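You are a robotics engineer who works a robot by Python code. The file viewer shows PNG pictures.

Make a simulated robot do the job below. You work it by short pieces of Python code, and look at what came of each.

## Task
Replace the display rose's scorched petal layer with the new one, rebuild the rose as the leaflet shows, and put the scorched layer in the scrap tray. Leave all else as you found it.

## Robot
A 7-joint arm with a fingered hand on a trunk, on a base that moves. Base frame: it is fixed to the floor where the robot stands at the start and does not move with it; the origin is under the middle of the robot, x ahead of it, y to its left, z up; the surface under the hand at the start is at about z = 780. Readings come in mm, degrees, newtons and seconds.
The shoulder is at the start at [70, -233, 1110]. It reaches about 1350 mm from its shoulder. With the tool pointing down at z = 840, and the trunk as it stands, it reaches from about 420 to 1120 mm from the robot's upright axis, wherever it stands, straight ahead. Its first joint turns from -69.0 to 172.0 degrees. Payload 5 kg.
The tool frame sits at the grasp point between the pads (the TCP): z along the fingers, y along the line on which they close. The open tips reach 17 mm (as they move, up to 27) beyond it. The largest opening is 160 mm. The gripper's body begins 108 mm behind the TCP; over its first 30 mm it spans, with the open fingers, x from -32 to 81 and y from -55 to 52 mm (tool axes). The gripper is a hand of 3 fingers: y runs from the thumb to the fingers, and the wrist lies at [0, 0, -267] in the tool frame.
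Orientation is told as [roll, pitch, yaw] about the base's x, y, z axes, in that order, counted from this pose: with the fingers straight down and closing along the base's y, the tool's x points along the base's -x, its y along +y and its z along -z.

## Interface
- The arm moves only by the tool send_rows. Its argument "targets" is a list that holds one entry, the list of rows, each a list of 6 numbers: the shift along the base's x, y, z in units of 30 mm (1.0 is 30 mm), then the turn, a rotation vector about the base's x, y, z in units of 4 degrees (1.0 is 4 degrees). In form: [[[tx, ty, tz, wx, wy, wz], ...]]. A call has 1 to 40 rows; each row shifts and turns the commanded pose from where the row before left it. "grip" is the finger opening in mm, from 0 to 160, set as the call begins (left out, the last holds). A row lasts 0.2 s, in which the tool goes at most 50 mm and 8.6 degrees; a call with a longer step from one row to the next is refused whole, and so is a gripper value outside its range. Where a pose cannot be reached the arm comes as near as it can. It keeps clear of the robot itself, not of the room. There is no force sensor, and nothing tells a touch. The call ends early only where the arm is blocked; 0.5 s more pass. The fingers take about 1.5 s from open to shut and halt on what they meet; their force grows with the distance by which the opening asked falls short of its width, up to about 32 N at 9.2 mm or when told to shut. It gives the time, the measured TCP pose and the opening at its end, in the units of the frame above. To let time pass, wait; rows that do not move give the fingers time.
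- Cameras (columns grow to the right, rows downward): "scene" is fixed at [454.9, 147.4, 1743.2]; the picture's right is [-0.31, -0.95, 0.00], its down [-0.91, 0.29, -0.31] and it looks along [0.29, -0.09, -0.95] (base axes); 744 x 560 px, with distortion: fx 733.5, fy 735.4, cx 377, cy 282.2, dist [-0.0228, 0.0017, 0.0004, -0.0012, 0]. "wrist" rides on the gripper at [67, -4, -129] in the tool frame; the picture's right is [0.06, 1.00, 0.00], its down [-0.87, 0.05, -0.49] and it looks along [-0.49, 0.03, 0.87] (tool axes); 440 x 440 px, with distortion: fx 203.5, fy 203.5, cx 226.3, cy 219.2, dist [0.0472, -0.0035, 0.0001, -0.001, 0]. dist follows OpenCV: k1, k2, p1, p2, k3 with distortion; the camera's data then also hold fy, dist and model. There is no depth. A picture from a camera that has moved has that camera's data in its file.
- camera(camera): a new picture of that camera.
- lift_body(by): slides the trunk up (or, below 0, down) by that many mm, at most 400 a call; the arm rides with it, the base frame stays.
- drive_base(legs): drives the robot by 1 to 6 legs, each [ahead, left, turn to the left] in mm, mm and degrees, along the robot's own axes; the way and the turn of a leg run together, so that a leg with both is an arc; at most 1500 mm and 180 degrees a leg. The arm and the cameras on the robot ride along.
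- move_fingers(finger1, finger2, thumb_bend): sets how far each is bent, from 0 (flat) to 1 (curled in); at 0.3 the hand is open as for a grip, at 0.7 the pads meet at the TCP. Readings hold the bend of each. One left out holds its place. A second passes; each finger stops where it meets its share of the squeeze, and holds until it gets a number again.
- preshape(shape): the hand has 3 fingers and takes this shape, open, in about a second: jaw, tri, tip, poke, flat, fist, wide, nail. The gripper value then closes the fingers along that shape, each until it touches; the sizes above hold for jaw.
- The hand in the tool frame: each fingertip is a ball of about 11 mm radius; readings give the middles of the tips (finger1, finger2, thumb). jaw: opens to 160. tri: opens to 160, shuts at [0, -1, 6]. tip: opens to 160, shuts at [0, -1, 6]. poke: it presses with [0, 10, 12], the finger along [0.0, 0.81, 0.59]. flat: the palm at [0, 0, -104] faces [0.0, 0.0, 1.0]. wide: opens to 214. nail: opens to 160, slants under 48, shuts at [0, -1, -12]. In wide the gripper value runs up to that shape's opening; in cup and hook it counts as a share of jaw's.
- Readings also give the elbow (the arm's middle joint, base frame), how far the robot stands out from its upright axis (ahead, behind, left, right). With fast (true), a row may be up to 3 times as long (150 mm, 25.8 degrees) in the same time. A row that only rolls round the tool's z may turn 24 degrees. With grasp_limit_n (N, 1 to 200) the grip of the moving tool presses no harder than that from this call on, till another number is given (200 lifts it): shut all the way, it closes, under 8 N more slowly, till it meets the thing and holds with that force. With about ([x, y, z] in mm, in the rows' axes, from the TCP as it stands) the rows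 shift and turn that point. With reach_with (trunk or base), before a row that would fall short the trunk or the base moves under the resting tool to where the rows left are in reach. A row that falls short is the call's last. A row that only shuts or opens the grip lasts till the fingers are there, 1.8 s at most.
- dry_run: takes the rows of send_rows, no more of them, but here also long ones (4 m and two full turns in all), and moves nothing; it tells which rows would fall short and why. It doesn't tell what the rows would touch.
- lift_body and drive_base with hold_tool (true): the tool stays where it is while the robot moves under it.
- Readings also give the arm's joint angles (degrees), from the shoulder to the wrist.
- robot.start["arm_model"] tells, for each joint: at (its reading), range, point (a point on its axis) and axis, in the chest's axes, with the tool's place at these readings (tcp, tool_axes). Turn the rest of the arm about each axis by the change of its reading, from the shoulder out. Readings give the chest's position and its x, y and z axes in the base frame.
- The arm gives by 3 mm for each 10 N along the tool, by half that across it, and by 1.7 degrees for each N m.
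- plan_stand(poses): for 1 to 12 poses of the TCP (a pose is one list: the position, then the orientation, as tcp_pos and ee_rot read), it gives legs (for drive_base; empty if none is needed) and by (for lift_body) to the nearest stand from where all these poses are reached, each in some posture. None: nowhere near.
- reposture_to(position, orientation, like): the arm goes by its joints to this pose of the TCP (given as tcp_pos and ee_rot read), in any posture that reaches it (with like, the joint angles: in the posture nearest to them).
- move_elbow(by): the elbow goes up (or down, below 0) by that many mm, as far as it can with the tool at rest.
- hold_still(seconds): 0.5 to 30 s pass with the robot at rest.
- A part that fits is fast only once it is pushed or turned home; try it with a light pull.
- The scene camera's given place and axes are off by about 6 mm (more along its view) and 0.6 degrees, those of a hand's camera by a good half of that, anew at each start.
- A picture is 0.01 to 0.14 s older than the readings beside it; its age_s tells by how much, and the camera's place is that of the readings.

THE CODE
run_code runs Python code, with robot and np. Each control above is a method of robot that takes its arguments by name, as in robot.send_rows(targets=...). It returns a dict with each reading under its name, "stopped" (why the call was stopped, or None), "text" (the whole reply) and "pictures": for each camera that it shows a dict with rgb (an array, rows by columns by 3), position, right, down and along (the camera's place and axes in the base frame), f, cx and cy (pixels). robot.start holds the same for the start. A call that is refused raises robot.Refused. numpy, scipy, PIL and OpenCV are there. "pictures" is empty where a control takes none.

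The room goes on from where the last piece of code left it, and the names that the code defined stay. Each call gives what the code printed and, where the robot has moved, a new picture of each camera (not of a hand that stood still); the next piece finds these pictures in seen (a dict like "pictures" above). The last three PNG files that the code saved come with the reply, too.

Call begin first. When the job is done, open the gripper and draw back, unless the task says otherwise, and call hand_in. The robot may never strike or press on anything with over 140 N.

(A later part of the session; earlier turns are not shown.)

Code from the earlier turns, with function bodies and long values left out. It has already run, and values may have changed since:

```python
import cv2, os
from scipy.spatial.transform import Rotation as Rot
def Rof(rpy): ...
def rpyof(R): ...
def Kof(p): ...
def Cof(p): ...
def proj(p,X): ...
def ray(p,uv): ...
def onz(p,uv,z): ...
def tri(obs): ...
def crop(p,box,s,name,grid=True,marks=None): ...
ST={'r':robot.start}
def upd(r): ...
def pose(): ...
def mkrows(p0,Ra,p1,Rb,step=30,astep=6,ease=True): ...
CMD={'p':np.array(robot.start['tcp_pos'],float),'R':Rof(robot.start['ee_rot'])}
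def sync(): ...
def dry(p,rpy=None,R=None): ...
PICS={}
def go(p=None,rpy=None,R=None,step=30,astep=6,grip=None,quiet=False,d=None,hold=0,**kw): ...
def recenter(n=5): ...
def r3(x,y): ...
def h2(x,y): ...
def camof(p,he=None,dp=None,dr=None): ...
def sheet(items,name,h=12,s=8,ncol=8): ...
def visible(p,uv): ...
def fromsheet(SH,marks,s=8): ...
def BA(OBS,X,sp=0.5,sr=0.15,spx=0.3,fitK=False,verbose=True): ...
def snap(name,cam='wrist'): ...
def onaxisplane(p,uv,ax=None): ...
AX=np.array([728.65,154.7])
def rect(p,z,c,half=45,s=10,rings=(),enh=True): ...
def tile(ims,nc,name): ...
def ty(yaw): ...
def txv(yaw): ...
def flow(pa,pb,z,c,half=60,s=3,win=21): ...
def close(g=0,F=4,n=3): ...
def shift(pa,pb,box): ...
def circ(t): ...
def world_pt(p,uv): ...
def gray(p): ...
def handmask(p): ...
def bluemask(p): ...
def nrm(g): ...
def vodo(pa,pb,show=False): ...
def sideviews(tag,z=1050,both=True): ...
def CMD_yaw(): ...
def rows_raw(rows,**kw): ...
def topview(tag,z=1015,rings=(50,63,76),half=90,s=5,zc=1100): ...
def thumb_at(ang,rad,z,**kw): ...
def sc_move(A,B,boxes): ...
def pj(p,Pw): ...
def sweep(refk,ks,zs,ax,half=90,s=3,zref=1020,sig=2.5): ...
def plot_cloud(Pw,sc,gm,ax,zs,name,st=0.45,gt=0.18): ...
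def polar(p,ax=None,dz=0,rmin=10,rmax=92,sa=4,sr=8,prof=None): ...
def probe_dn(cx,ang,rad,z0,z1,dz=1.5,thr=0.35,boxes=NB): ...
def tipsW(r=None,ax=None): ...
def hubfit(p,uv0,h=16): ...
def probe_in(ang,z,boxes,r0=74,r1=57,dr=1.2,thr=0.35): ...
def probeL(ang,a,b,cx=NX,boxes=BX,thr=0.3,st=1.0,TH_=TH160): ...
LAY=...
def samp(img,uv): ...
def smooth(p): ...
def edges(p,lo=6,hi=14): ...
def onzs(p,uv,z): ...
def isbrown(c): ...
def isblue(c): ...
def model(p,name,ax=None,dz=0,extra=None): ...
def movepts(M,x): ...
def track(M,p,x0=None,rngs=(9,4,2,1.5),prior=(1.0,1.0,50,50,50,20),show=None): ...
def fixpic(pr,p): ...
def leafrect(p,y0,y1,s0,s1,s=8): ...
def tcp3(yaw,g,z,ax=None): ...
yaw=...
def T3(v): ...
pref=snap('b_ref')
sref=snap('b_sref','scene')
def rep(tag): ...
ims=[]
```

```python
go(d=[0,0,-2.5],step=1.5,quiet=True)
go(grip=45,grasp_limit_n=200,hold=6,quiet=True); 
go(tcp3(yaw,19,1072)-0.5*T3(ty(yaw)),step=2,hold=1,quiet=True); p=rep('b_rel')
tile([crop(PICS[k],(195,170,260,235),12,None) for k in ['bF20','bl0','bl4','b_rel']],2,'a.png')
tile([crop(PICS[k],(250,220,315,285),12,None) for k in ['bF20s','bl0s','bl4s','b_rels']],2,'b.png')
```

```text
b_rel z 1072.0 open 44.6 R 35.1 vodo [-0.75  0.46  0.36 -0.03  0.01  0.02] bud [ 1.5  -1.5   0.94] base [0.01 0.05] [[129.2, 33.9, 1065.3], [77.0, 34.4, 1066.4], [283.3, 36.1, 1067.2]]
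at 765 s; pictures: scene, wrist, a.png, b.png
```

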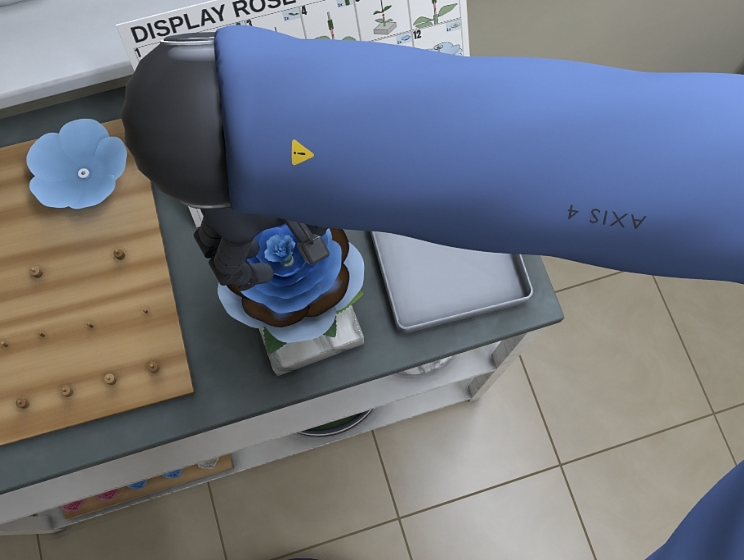

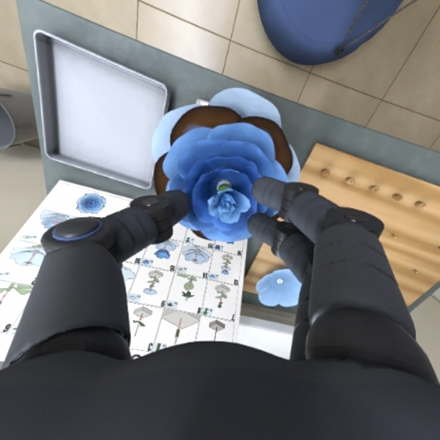

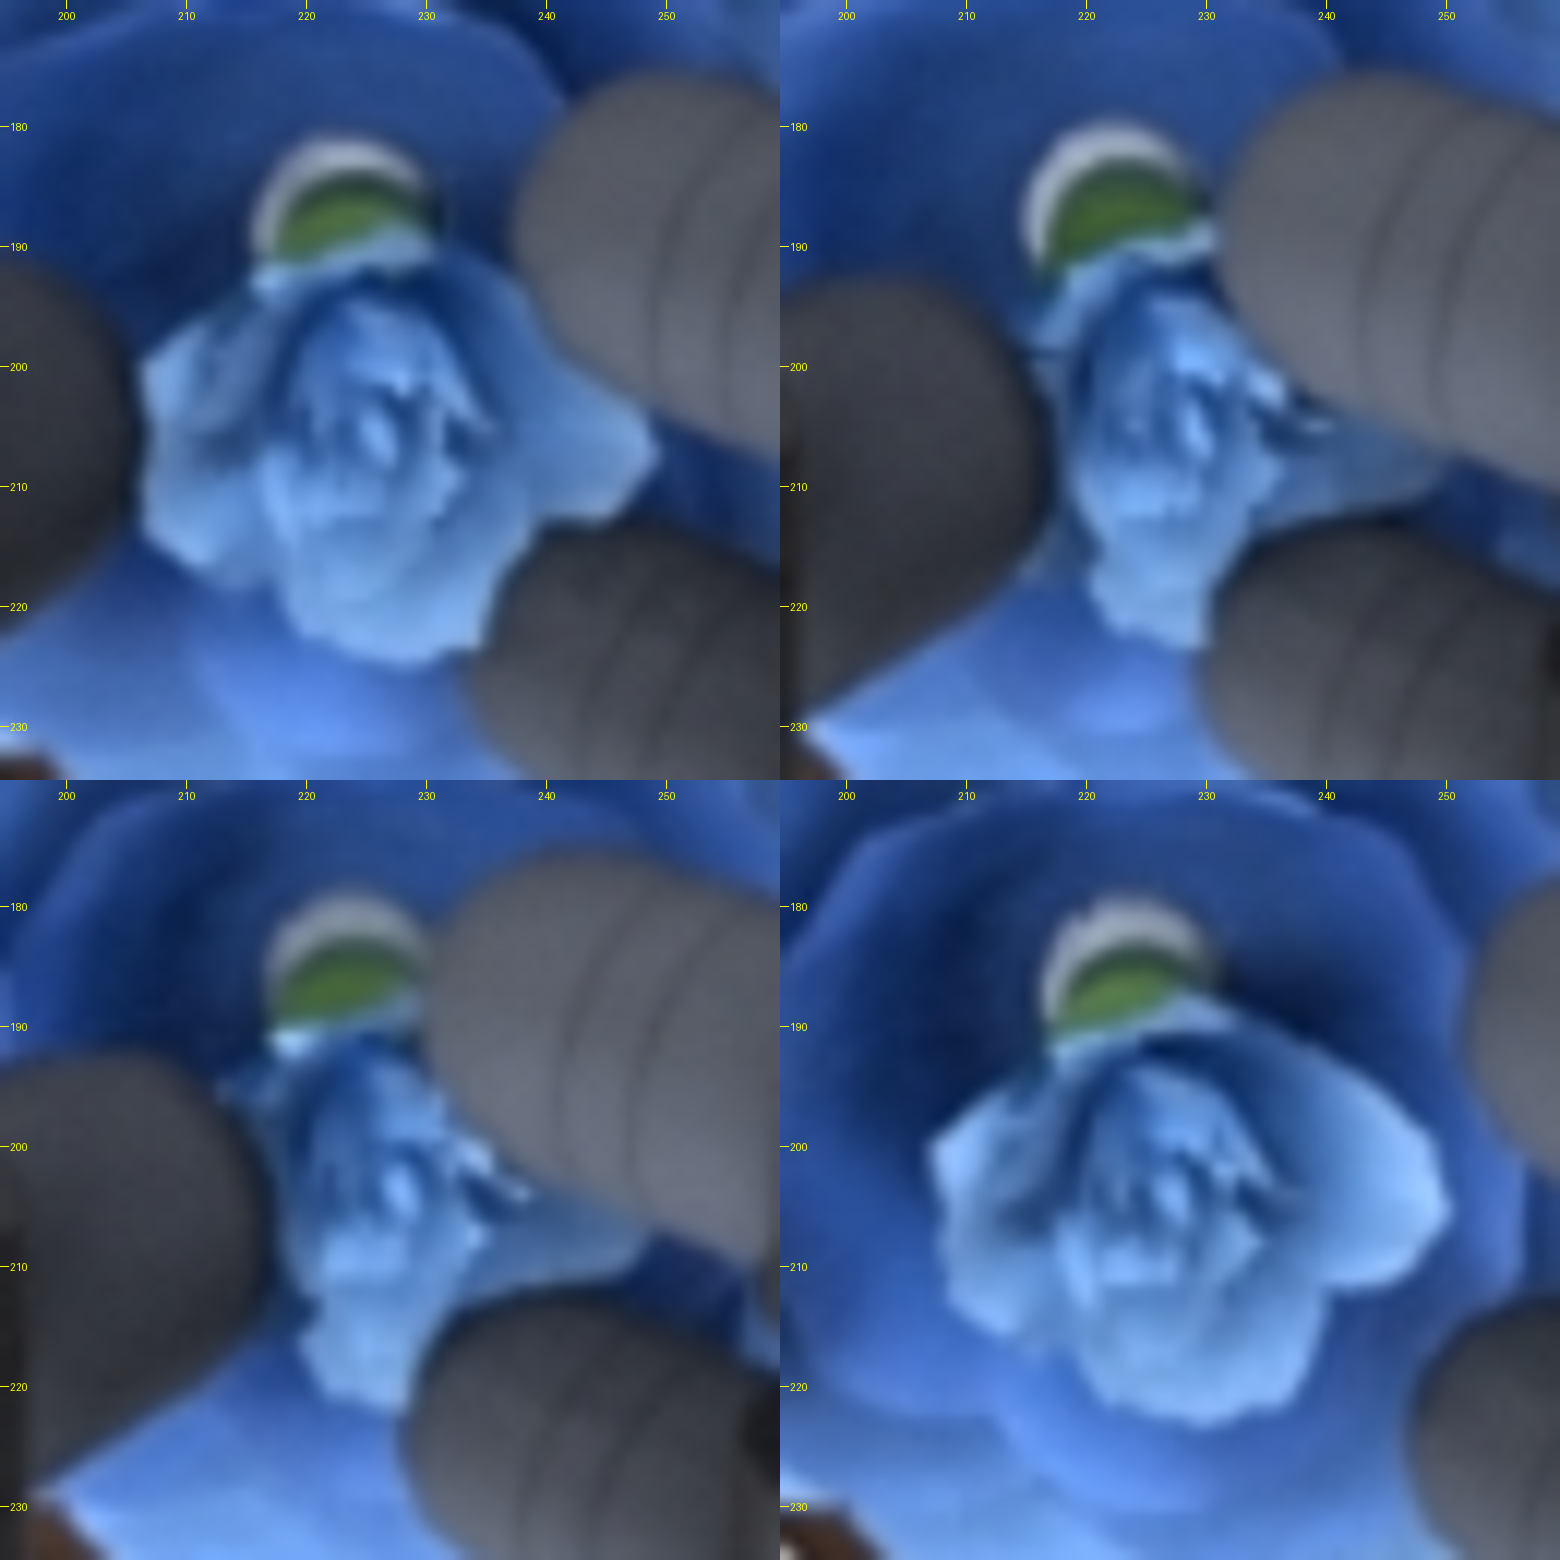

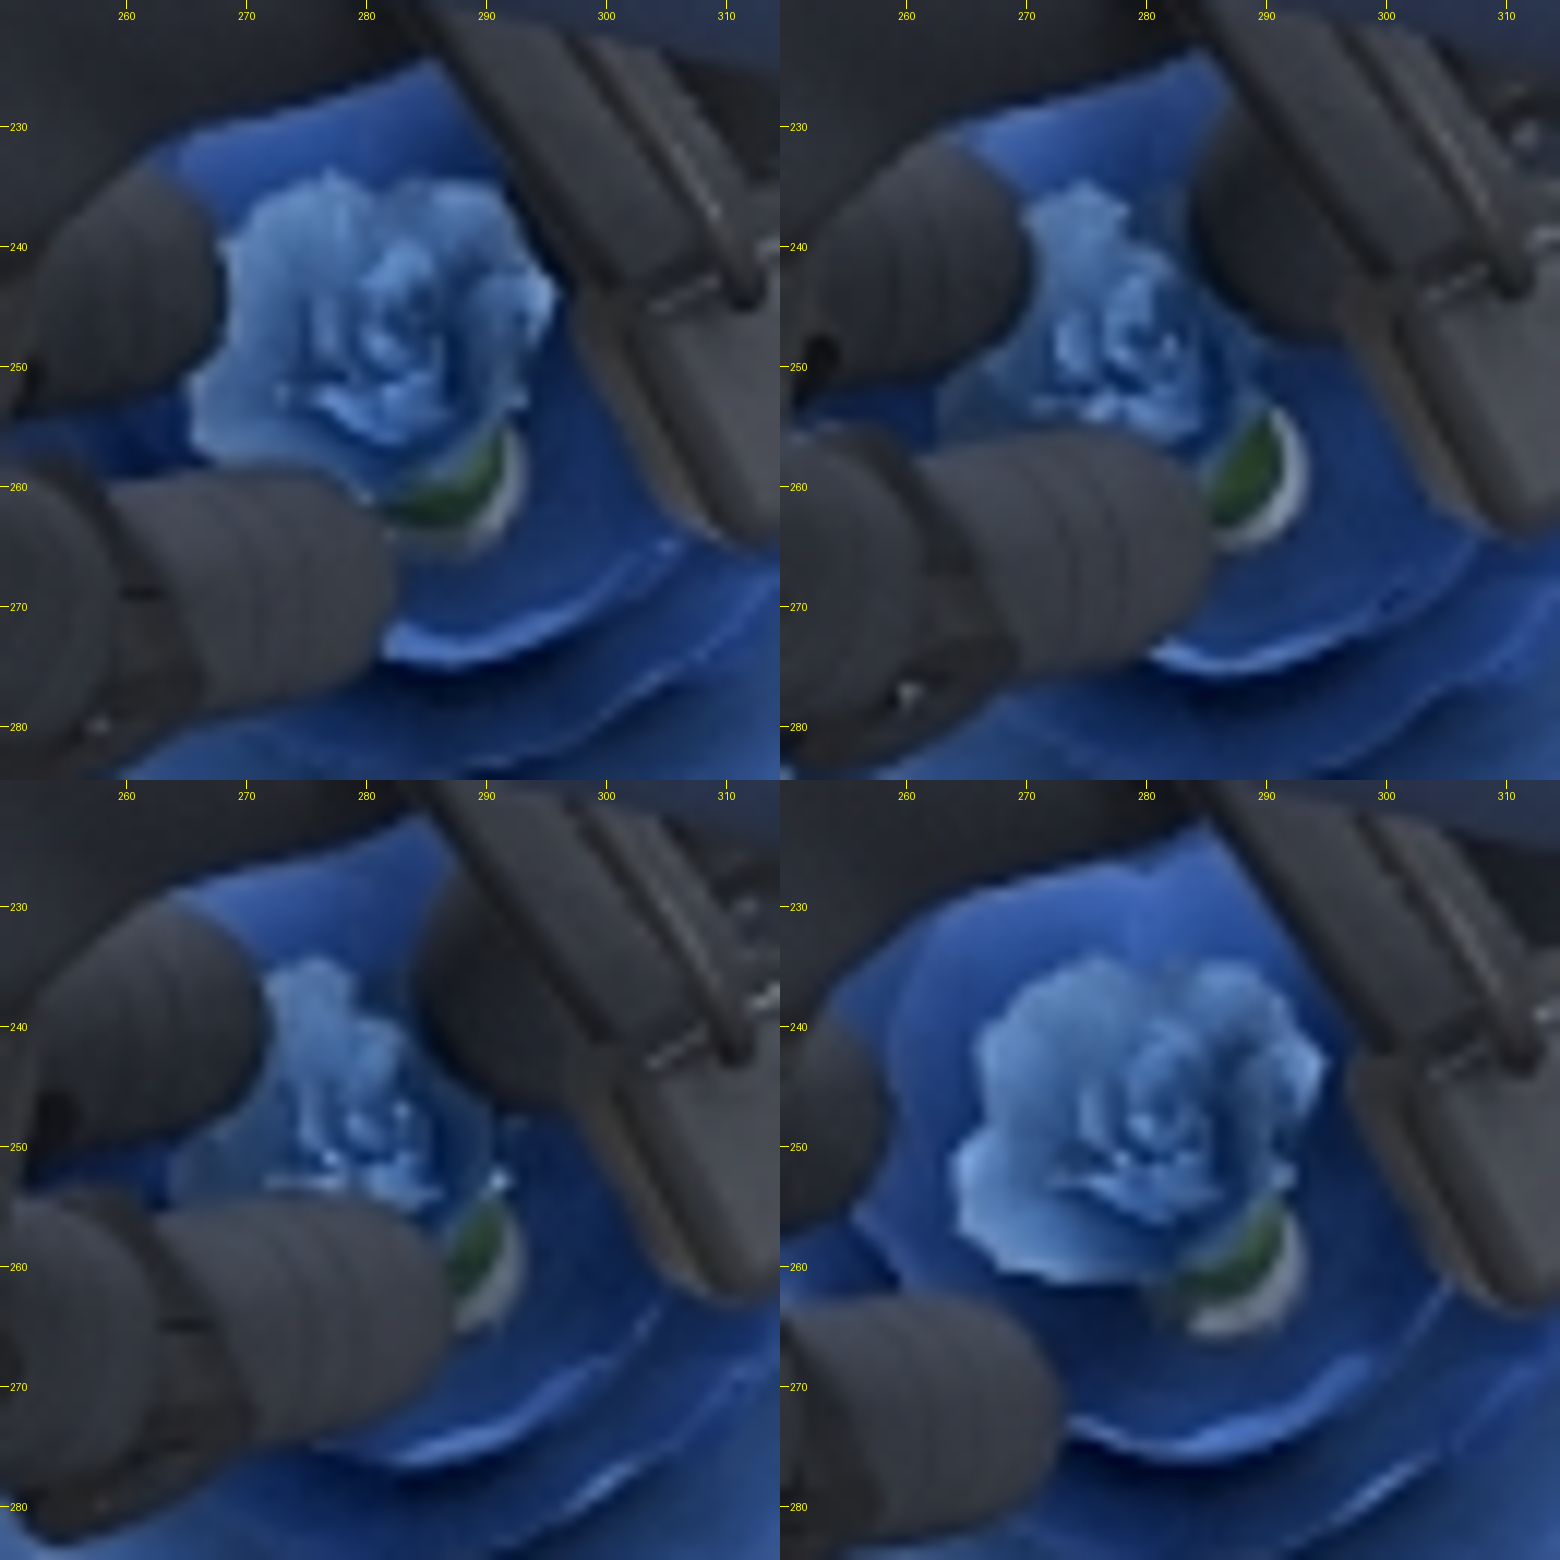

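```python
def thumb_scan(yaw,zb,off=30,g0=99,g1=57,boxes=None,thr=0.35):
    c=AX+off*ty(yaw)[:2]
    go([CMD['p'][0],CMD['p'][1],max(CMD['p'][2],1085)],step=10,quiet=True)
    go(np.r_[c,1085],[0,0,yaw],grip=g0,grasp_limit_n=200,hold=4,quiet=True)
    go(np.r_[c,zb+5],step=6,hold=1,quiet=True); A=snap('tsA')
    ub=proj(A,np.array([np.r_[AX,1064]]))[0].astype(int); ul=proj(A,np.array([np.r_[AX-25*txv(yaw)[:2]*(-1),1055]]))[0].astype(int)
    ur=proj(A,np.array([np.r_[AX+25*ty(yaw)[:2],1055]]))[0].astype(int)
    bb=(ub[0]-2,ub[1]-12,ub[0]+24,ub[1]+12); bl=(ul[0]-5,ul[1]-6,ul[0]+25,ul[1]+10); br=(ur[0]-9,ur[1]-28,ur[0]+8,ur[1]-10)
    out=[]
    for g in np.arange(g0-3.2,g1,-3.2):
        r=go(grip=g,grasp_limit_n=1.5,hold=2,quiet=True); B=snap('tsB'); mb=shift(A,B,bb)[:2]; ml=shift(A,B,bl)[:2]; t=tipsW()[2]
        out.append('r%.1f b(%.1f %.1f) L6(%.1f %.1f)'%(t[1],*mb,*ml))
        if np.hypot(*mb)>0.9 or r['opening']>g+2.5: break
    print('z',zb,'open',r['opening'],'of %.1f'%g,'|',' | '.join(out[-8:]))
    go(grip=g0,grasp_limit_n=200,hold=3,quiet=True); C=snap('tsC'); print('   after',shift(A,C,bb)[:2].round(1))
    return crop(B,(ub[0]-50,ub[1]-50,ub[0]+50,ub[1]+40),6,None,marks=[(bl[0],bl[1]),(bl[2],bl[3])])
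print(txv(0),ty(0))
tile([thumb_scan(13,z) for z in [1075,1071,1067,1064]],2,'a.png')
```

```text
[-1. -0.] [-0.  1.]
z 1075 open 71.2 of 70.2 | r28.7 b(0.0 -0.0) L6(-0.0 -0.2) | r27.3 b(0.1 -0.1) L6(-0.0 -0.2) | r25.2 b(0.0 -0.0) L6(-0.0 -0.2) | r23.5 b(0.1 -0.0) L6(-0.0 -0.2) | r22.4 b(0.1 -0.0) L6(-0.0 -0.2) | r19.9 b(0.1 -0.0) L6(-0.3 -0.3) | r19.3 b(0.3 0.0) L6(-0.2 -0.2) | r17.8 b(1.3 0.0) L6(-0.3 -0.4)
   after [1.  0.1]
z 1071 open 98.6 of 95.8 | r29.9 b(0.0 -0.2) L6(-0.2 -0.4)
   after [ 0.  -0.2]
z 1067 open 78.1 of 76.6 | r29.0 b(0.5 0.4) L6(0.4 0.1) | r29.0 b(0.5 0.4) L6(0.4 0.1) | r25.7 b(0.5 0.4) L6(0.4 0.1) | r25.1 b(0.5 0.4) L6(0.4 0.1) | r23.8 b(0.5 0.4) L6(0.4 0.1) | r21.9 b(0.5 0.4) L6(0.5 0.1) | r20.0 b(1.0 0.5) L6(0.4 0.0)
   after [0.9 0.6]
z 1064 open 98.5 of 95.8 | r29.6 b(-0.1 0.2) L6(-0.3 -0.2)
   after [-0.1  0.2]
at 798 s; pictures: scene, wrist, a.png
```

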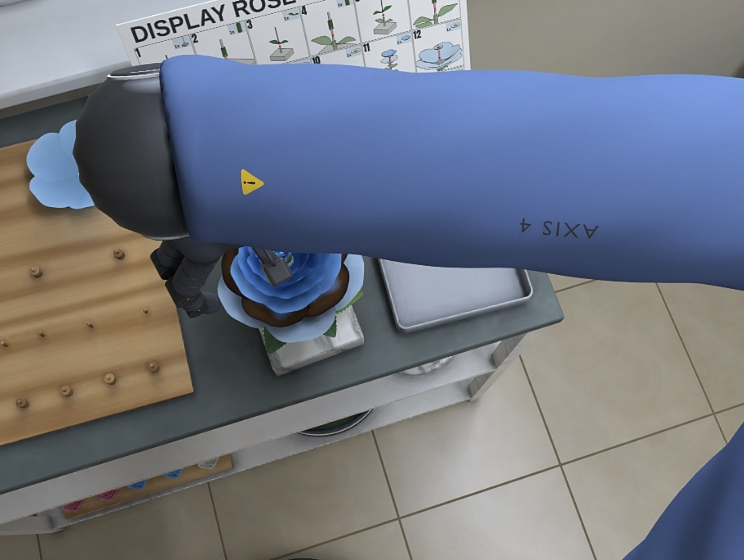

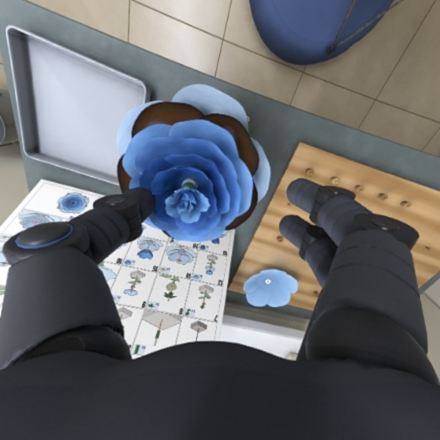

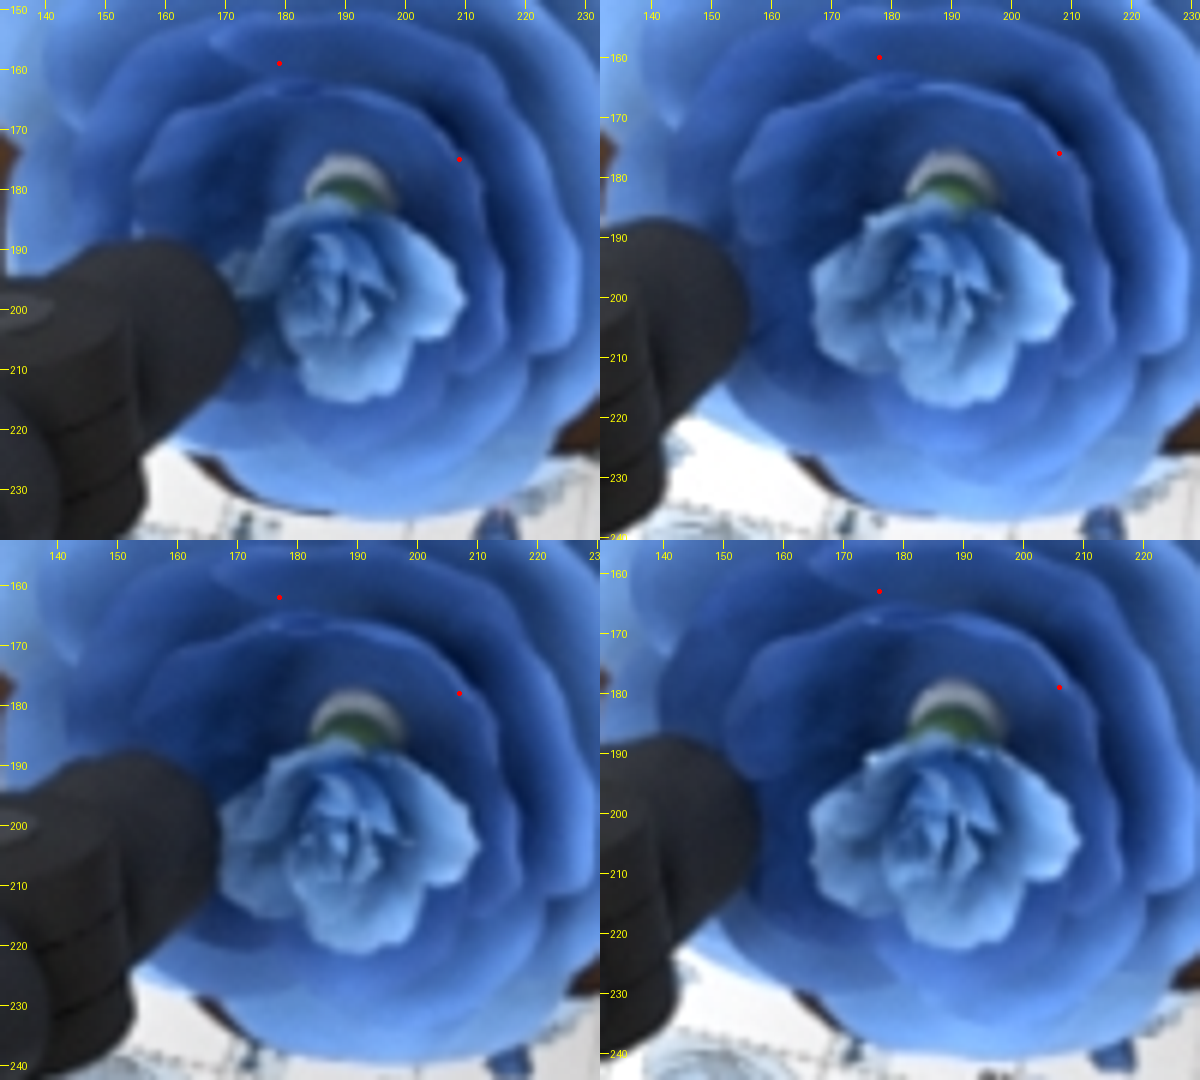

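```python
go([CMD['p'][0],CMD['p'][1],1110],step=10,quiet=True)
go([790,155,1110],[0,0,0],grip=140,hold=3,grasp_limit_n=200)
p=snap('tc_j'); polar(p).save('a.png'); rect(p,1064,AX,40,10,(12,25),enh=False).save('b.png')
```

```text
t 800.2 cmd [ 790.  155. 1110.] rot [-0.4, 0.0, 0.1] open 138.9 err [ 0.4 -0.1  1.3] [-0.4 -0.   0.1]
at 800 s; pictures: scene, wrist, a.png, b.png
```

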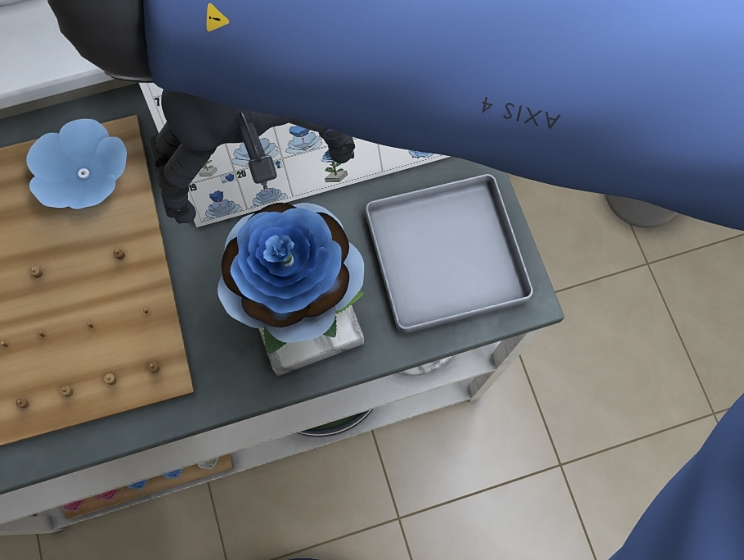

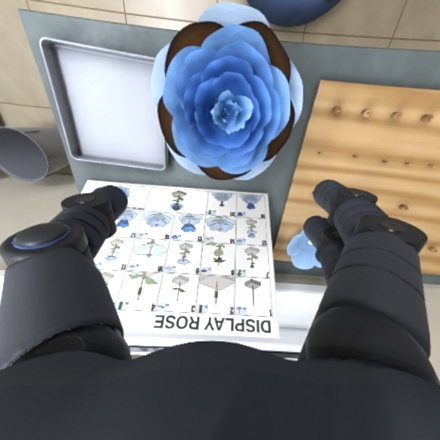

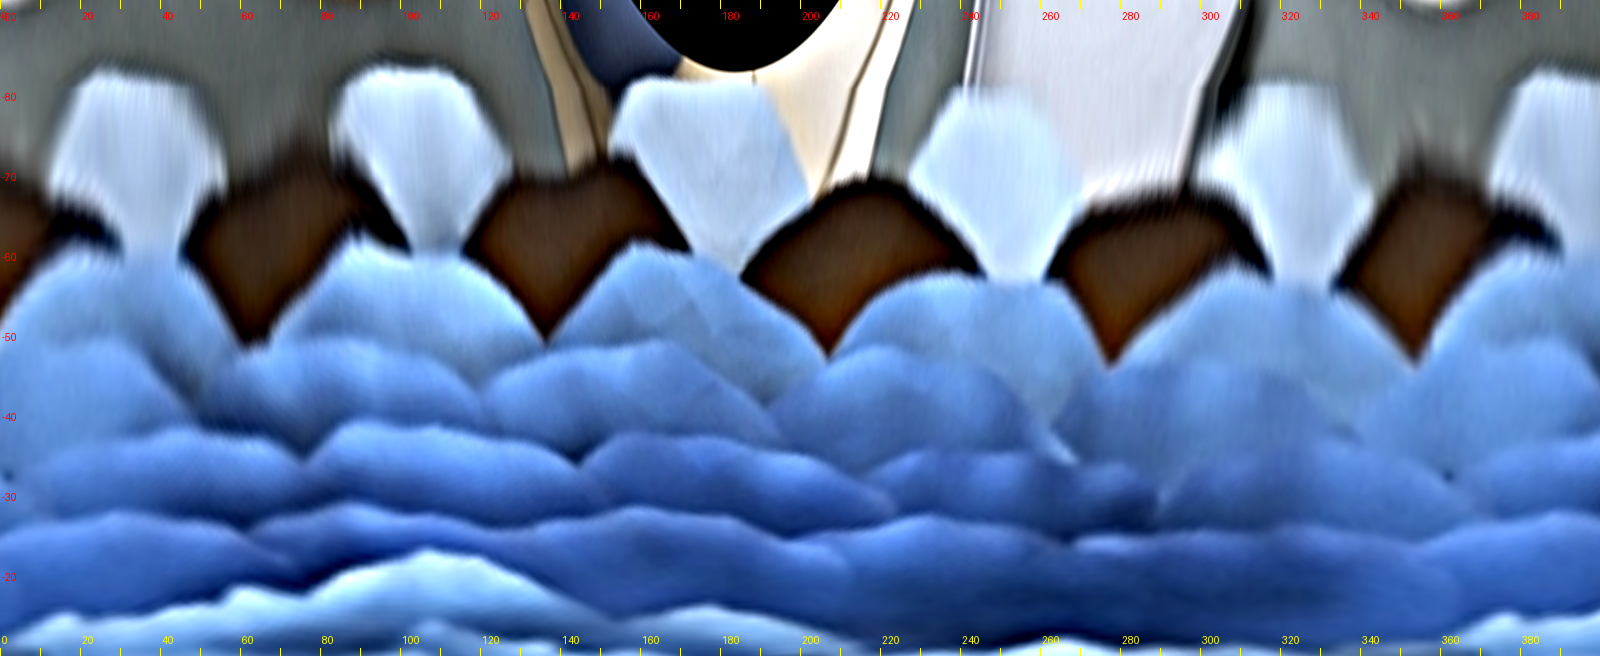

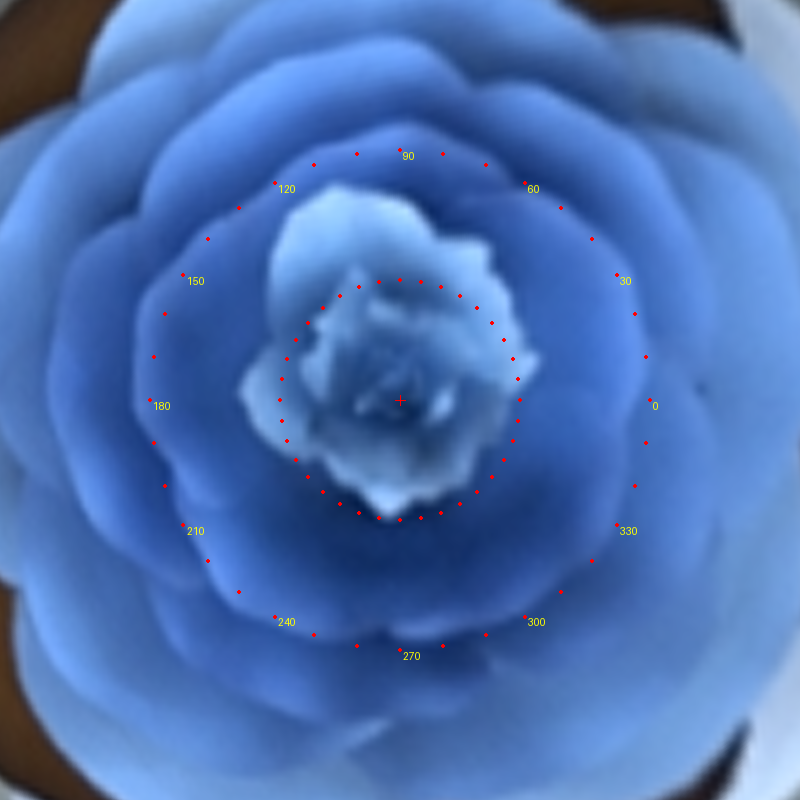

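```python
yaw=55
c=AX+5*ty(yaw)
go([c[0],c[1],1100],[0,0,yaw],astep=8,quiet=True)
go([c[0],c[1],1030],step=15,quiet=True)
go([c[0],c[1],1009],step=5,hold=1,quiet=True)
c=AX+3*ty(yaw)
go([c[0],c[1],1008],step=2,grip=130,grasp_limit_n=3,hold=4,quiet=True)
pref=snap('c_ref'); sref=snap('c_sref','scene')
def edges(p,lo=14,hi=24):
    a=smooth(p); gx=cv2.Sobel(a,cv2.CV_32F,1,0,ksize=3)/8; gy=cv2.Sobel(a,cv2.CV_32F,0,1,ksize=3)/8
    k=np.argmax(gx**2+gy**2,2)[...,None]; gx=np.take_along_axis(gx,k,2)[...,0]; gy=np.take_along_axis(gy,k,2)[...,0]
    e=cv2.Canny((gx*4).astype(np.int16),(gy*4).astype(np.int16),lo,hi,L2gradient=True)
    v,u=np.nonzero(e); n=np.c_[gx[v,u],gy[v,u]]; n/=np.linalg.norm(n,axis=1)[:,None]+1e-9
    return np.c_[u,v].astype(float),n
LAY['bud']=(1063,0,19,1025)
MS={k:model(pref,k) for k in ['L2','L3','L4','L5','L6','bud']}
XT={k:np.zeros(6) for k in MS}
def rep(tag,keys=('L2','L4','bud')):
    p=snap(tag); s=snap(tag+'s','scene'); r=ST['r']; q,e=fixpic(pref,p); Rz=Rot.from_euler('z',-yaw,degrees=True)
    out=[]
    for k in keys:
        x,a_,b_,m=track(MS[k],q,XT[k],prior=(1,1,50,50,50,20) if k!='bud' else (.3,.3,50,50,50,20)); XT[k]=x
        out.append('%s dz%.1f xy%s tilt%s (%d%% %.2f)'%(k,x[2],x[:2].round(1),Rz.apply(x[3:]).round(1),100*a_/b_,m))
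    print(tag,'z %.1f'%CMD['p'][2],'open',r['opening'],'vodo',e[:3].round(1),'base',shift(sref,s,(265,345,365,380))[:2].round(2),'\n    '+'\n    '.join(out))
    return p
go(grip=124,grasp_limit_n=3,hold=4,quiet=True); rep('c124')
go(d=[0,0,-3.5],step=1.2,hold=1,quiet=True); p1=rep('c_dn'); print(tipsW().round(1).tolist())
go(grip=116,grasp_limit_n=3,hold=4,quiet=True); rep('c116')
go(grip=108,grasp_limit_n=5,hold=4,quiet=True); p2=rep('c108'); print(tipsW().round(1).tolist())
tile([crop(pref,(90,70,350,320),3,None,marks=np.vstack([MS[k]['uv'][::2] for k in ('L2','L4','bud')])),crop(p2,(90,70,350,320),3,None)],2,'a2.png')
```

```text
c124 z 1008.0 open 123.6 vodo [-0. -0. -0.] base [-0.02 -0.11] 
    L2 dz0.0 xy[-0.   0.2] tilt[-0.   0.1  0.6] (98% 0.00)
    L4 dz0.2 xy[ 0.2 -0.3] tilt[0.1 0.3 0.4] (96% 0.25)
    bud dz0.0 xy[ 0. -0.] tilt[-0.  -0.1 -0.1] (95% 0.00)
c_dn z 1004.5 open 123.9 vodo [0.5 0.2 0.2] base [ 0.07 -0.09] 
    L2 dz0.7 xy[0.2 0.1] tilt[ 0.5 -1.1  2. ] (97% 0.00)
    L4 dz0.8 xy[ 0.4 -0.2] tilt[ 0.6 -1.1  1.2] (94% 0.26)
    bud dz0.3 xy[0.3 0.1] tilt[-0.3 -0.  -0.3] (96% 0.24)
[[155.8, 78.0, 998.4], [133.8, 75.8, 999.2], [325.5, 70.7, 1000.6]]
c116 z 1004.5 open 119.0 vodo [0.2 0.4 0.4] base [-0.01 -0.11] 
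    L2 dz1.0 xy[-0.   0.3] tilt[-3.5  1.3  3.3] (95% 0.18)
    L4 dz1.3 xy[0.1 0.2] tilt[-2.6  0.5  2. ] (78% 0.30)
    bud dz0.1 xy[0.3 0.3] tilt[-0.2 -0.7  0. ] (93% 0.24)
c108 z 1004.5 open 115.7 vodo [ 0.7  0.2 -0.2] base [-0.01 -0.07] 
    L2 dz3.4 xy[ 0. -0.] tilt[-4.   8.3  4.1] (84% 0.29)
    L4 dz2.4 xy[1.1 1.5] tilt[-3.6  4.4 -0.3] (52% 0.49)
    bud dz0.3 xy[0.4 0.3] tilt[ 0.  -0.7 -0.1] (92% 0.24)
[[156.5, 72.4, 998.2], [133.1, 73.4, 999.1], [324.9, 67.6, 999.0]]
at 813 s; pictures: scene, wrist, a2.png
```

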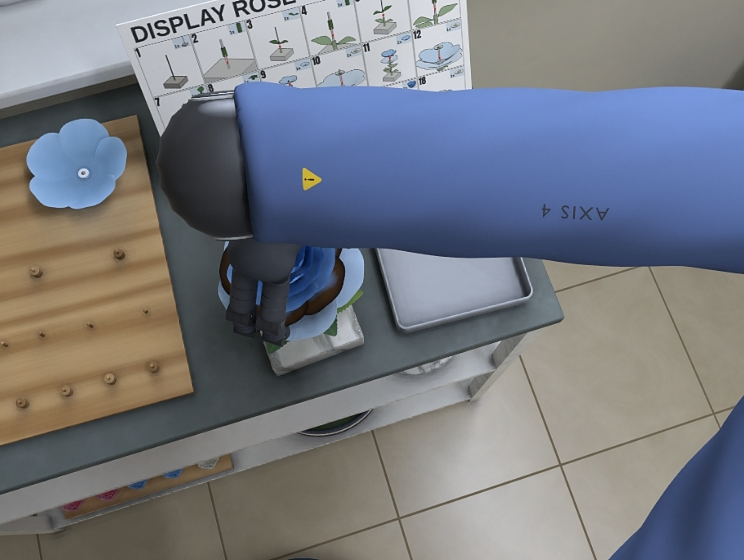

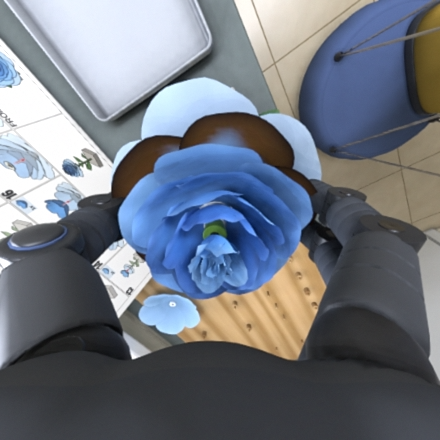

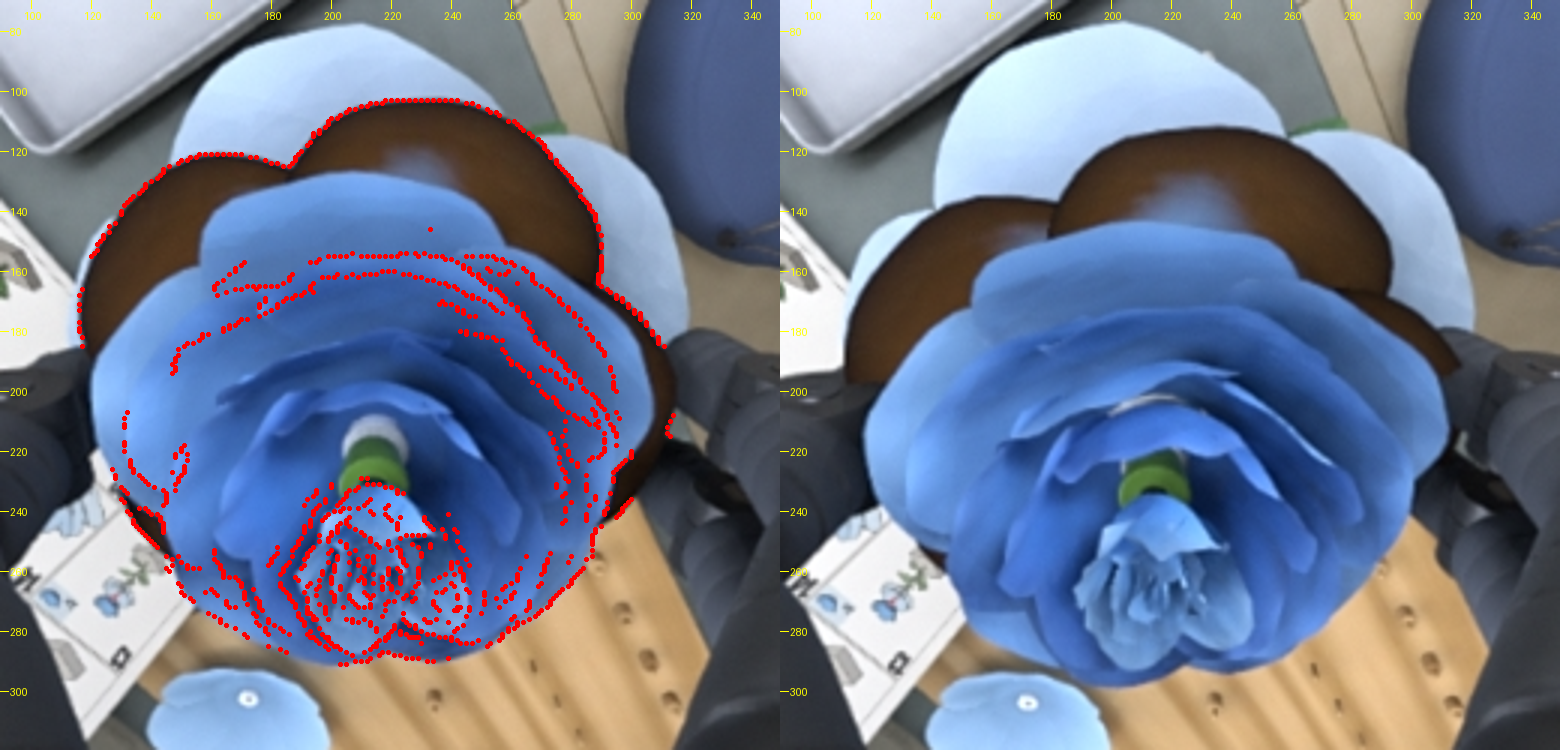

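```python
def turn_about(pt,rv,n=3,d=(0,0,0),**kw):
    """turn the tool by rotation vector rv (deg, base axes) about the point pt"""
    rows=[];p0=CMD['p'].copy();pp=p0.copy();rv=np.array(rv,float)
    for i in range(1,n+1):
        q=pt+Rot.from_rotvec(rv*i/n,degrees=True).apply(p0-pt)+np.array(d)*i/n; rows.append(list((q-pp)/30)+list(rv/n/4)); pp=q
    return rows_raw(rows+[[0]*6],**kw)
Rz=Rot.from_euler('z',yaw,degrees=True)
turn_about(np.r_[AX,981],Rz.apply([2.5,-6,0]),4,d=(0,0,1)); p1=rep('c_lev'); print(tipsW().round(1).tolist())
go(grip=111,grasp_limit_n=10,hold=4,quiet=True); p2=rep('c_10')
ims=[p1,p2]
for i in range(2):
    go(d=[0,0,1.5],step=1.5,quiet=True); ims.append(rep('cl%d'%i))
tile([crop(p,(90,70,350,320),3,None) for p in ims],2,'a.png')
```

```text
c_lev z 1005.5 open 110.6 vodo [-0.2  0.2  0.1] base [-0.26 -0.09] 
    L2 dz4.5 xy[-1.   0.8] tilt[-1.5  2.2  4.4] (85% 0.26)
    L4 dz3.8 xy[1.3 2.5] tilt[-3.9  0.8  0.3] (42% 0.39)
    bud dz0.9 xy[-0.6  0.3] tilt[ 1.1 -1.2 -1.3] (56% 0.40)
[[159.4, 69.6, 1000.6], [134.6, 70.2, 1004.0], [323.5, 63.9, 998.1]]
c_10 z 1005.5 open 110.6 vodo [ 0.1 -0.2  0.3] base [-0.24 -0.07] 
    L2 dz4.6 xy[-0.9  0.7] tilt[-1.3  3.   4.6] (83% 0.25)
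    L4 dz3.9 xy[2.7 2.9] tilt[-5.2 -0.5 -2.2] (42% 0.49)
    bud dz1.1 xy[-0.2  0.3] tilt[ 0.9 -1.5 -0.8] (57% 0.44)
cl0 z 1007.0 open 110.5 vodo [ 0.6 -0.3 -0.6] base [-0.2  -0.08] 
    L2 dz4.4 xy[-0.8  0.6] tilt[-1.   3.4  4.7] (83% 0.26)
    L4 dz4.4 xy[2.2 2.3] tilt[-5.1  1.1 -1.7] (43% 0.51)
    bud dz0.9 xy[-0.2  0.3] tilt[ 1.2 -1.3 -0.1] (62% 0.44)
cl1 z 1008.5 open 113.4 vodo [-0.1  0.3 -0.2] base [-0.2  -0.07] 
    L2 dz4.2 xy[-0.9  0.6] tilt[-1.7  3.5  4.6] (84% 0.25)
    L4 dz4.2 xy[2.3 2. ] tilt[-6.1  1.1 -2.8] (41% 0.46)
    bud dz0.4 xy[0.7 0.3] tilt[-0.3 -1.8 -0.8] (64% 0.39)
at 816 s; pictures: scene, wrist, a.png
```

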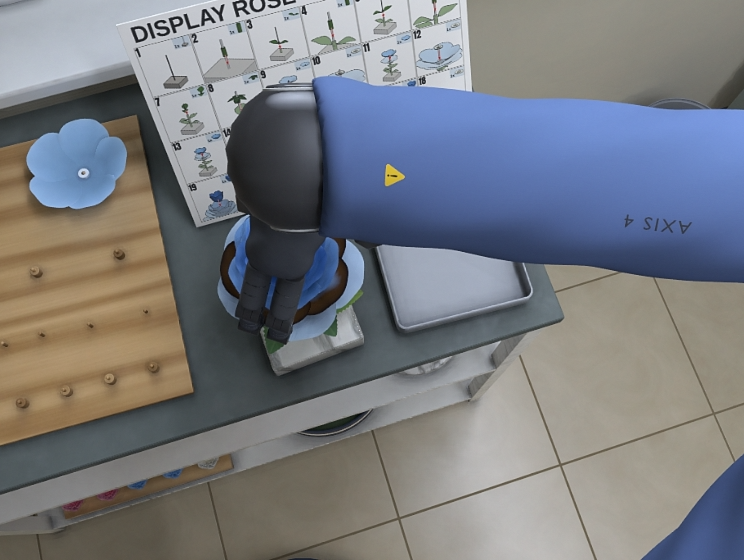

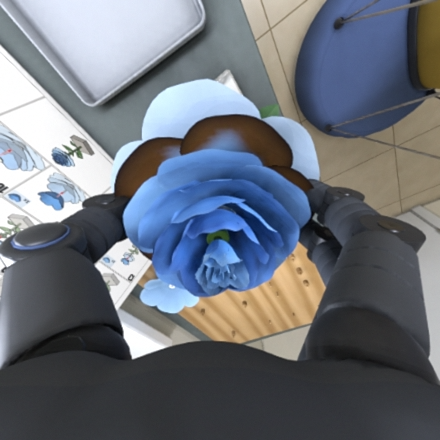

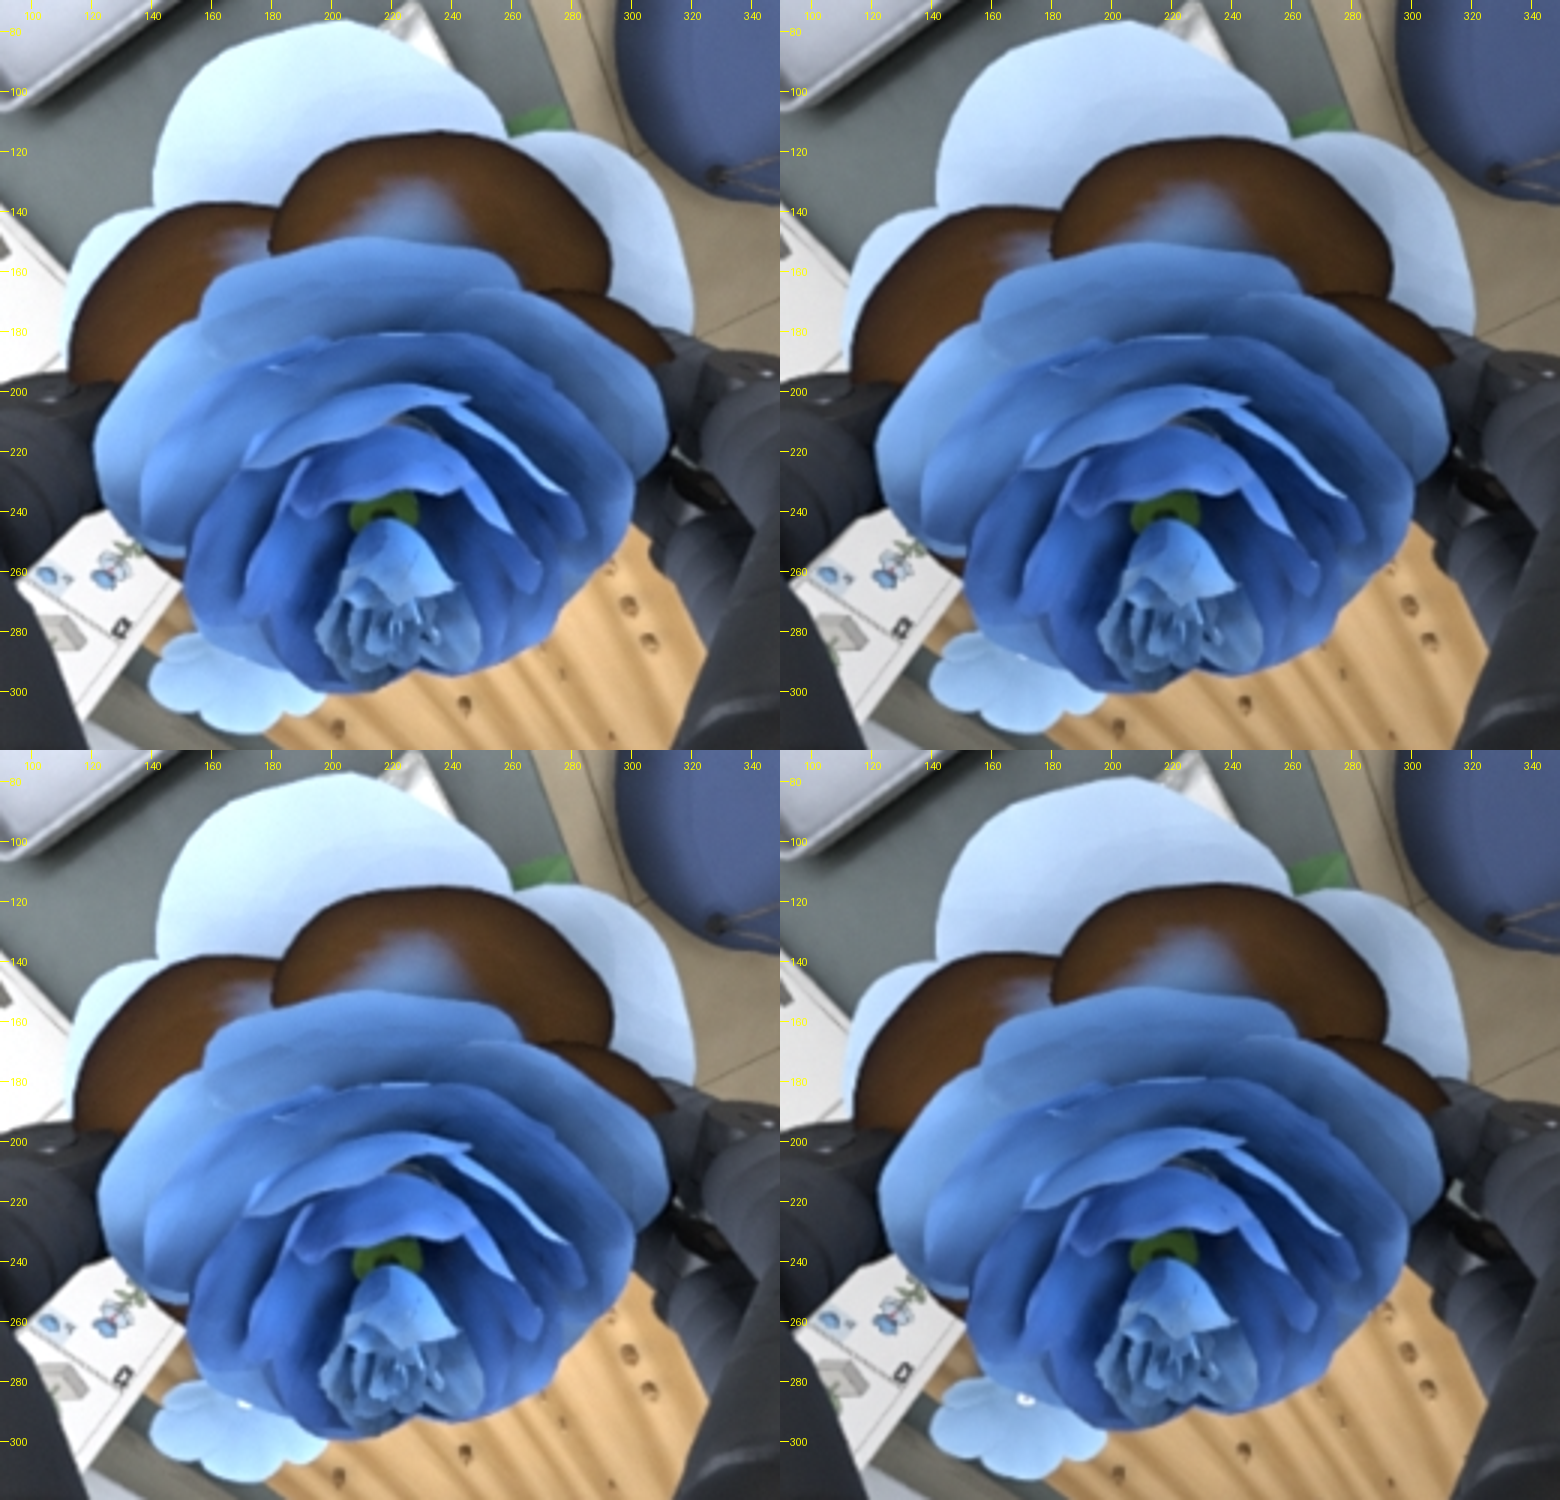

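```python
ims=[]
go(grip=106,grasp_limit_n=22,hold=5,quiet=True); ims.append(rep('c_22',('L2','bud'))); print(tipsW().round(1).tolist(),ST['r']['tcp_pos'])
for i in range(3):
    go(d=[0,0,1.5],step=1.5,quiet=True); ims.append(rep('cm%d'%i,('L2','bud'))); print(tipsW().round(1).tolist(),ST['r']['tcp_pos'])
    if XT['bud'][2]>3 or ST['r']['opening']<100: break
tile([crop(p,(90,70,350,320),3,None) for p in ims],2,'a.png')
```

```text
c_22 z 1008.5 open 109.1 vodo [-0.6 -0.5  0.6] base [-0.19 -0.01] 
    L2 dz7.7 xy[-1.8  1.4] tilt[1.7 4.3 5.2] (78% 0.28)
    bud dz1.4 xy[0.7 0.3] tilt[ 1.  -2.5  0.1] (67% 0.43)
[[159.8, 67.9, 1004.3], [134.8, 71.5, 1007.5], [324.2, 66.6, 1000.8]] [724.7, 153.3, 1009.5]
cm0 z 1010.0 open 108.5 vodo [ 0.   0.2 -0.5] base [-0.2  -0.03] 
    L2 dz8.7 xy[-1.7  2. ] tilt[1.4 8.  5.5] (81% 0.28)
    bud dz1.8 xy[0.8 1.7] tilt[ 2.2 -3.5  0.7] (66% 0.45)
[[159.6, 65.1, 1004.5], [134.8, 71.5, 1009.0], [323.6, 64.1, 1002.7]] [725.2, 153.6, 1009.3]
cm1 z 1011.5 open 108.3 vodo [ 0.5 -0.1 -0.6] base [-0.16  0.01] 
    L2 dz8.6 xy[-1.6  1.3] tilt[1.6 9.3 5.6] (77% 0.30)
    bud dz1.5 xy[0.8 0.4] tilt[ 1.9 -2.8  0.6] (70% 0.45)
[[159.3, 65.5, 1006.5], [135.3, 72.2, 1009.1], [323.6, 64.1, 1004.2]] [725.2, 153.5, 1011.8]
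cm2 z 1013.0 open 106.2 vodo [ 0.4 -0.2  0.6] base [-0.05  0.02] 
    L2 dz9.4 xy[-2.6  3.1] tilt[ 0.2 13.2  6.8] (59% 0.31)
    bud dz1.4 xy[0.8 0.4] tilt[ 1.7 -2.7  0.1] (72% 0.45)
[[159.5, 69.2, 1007.8], [133.2, 64.1, 1010.6], [323.4, 61.9, 1004.9]] [725.2, 152.2, 1014.0]
at 821 s; pictures: scene, wrist, a.png
```

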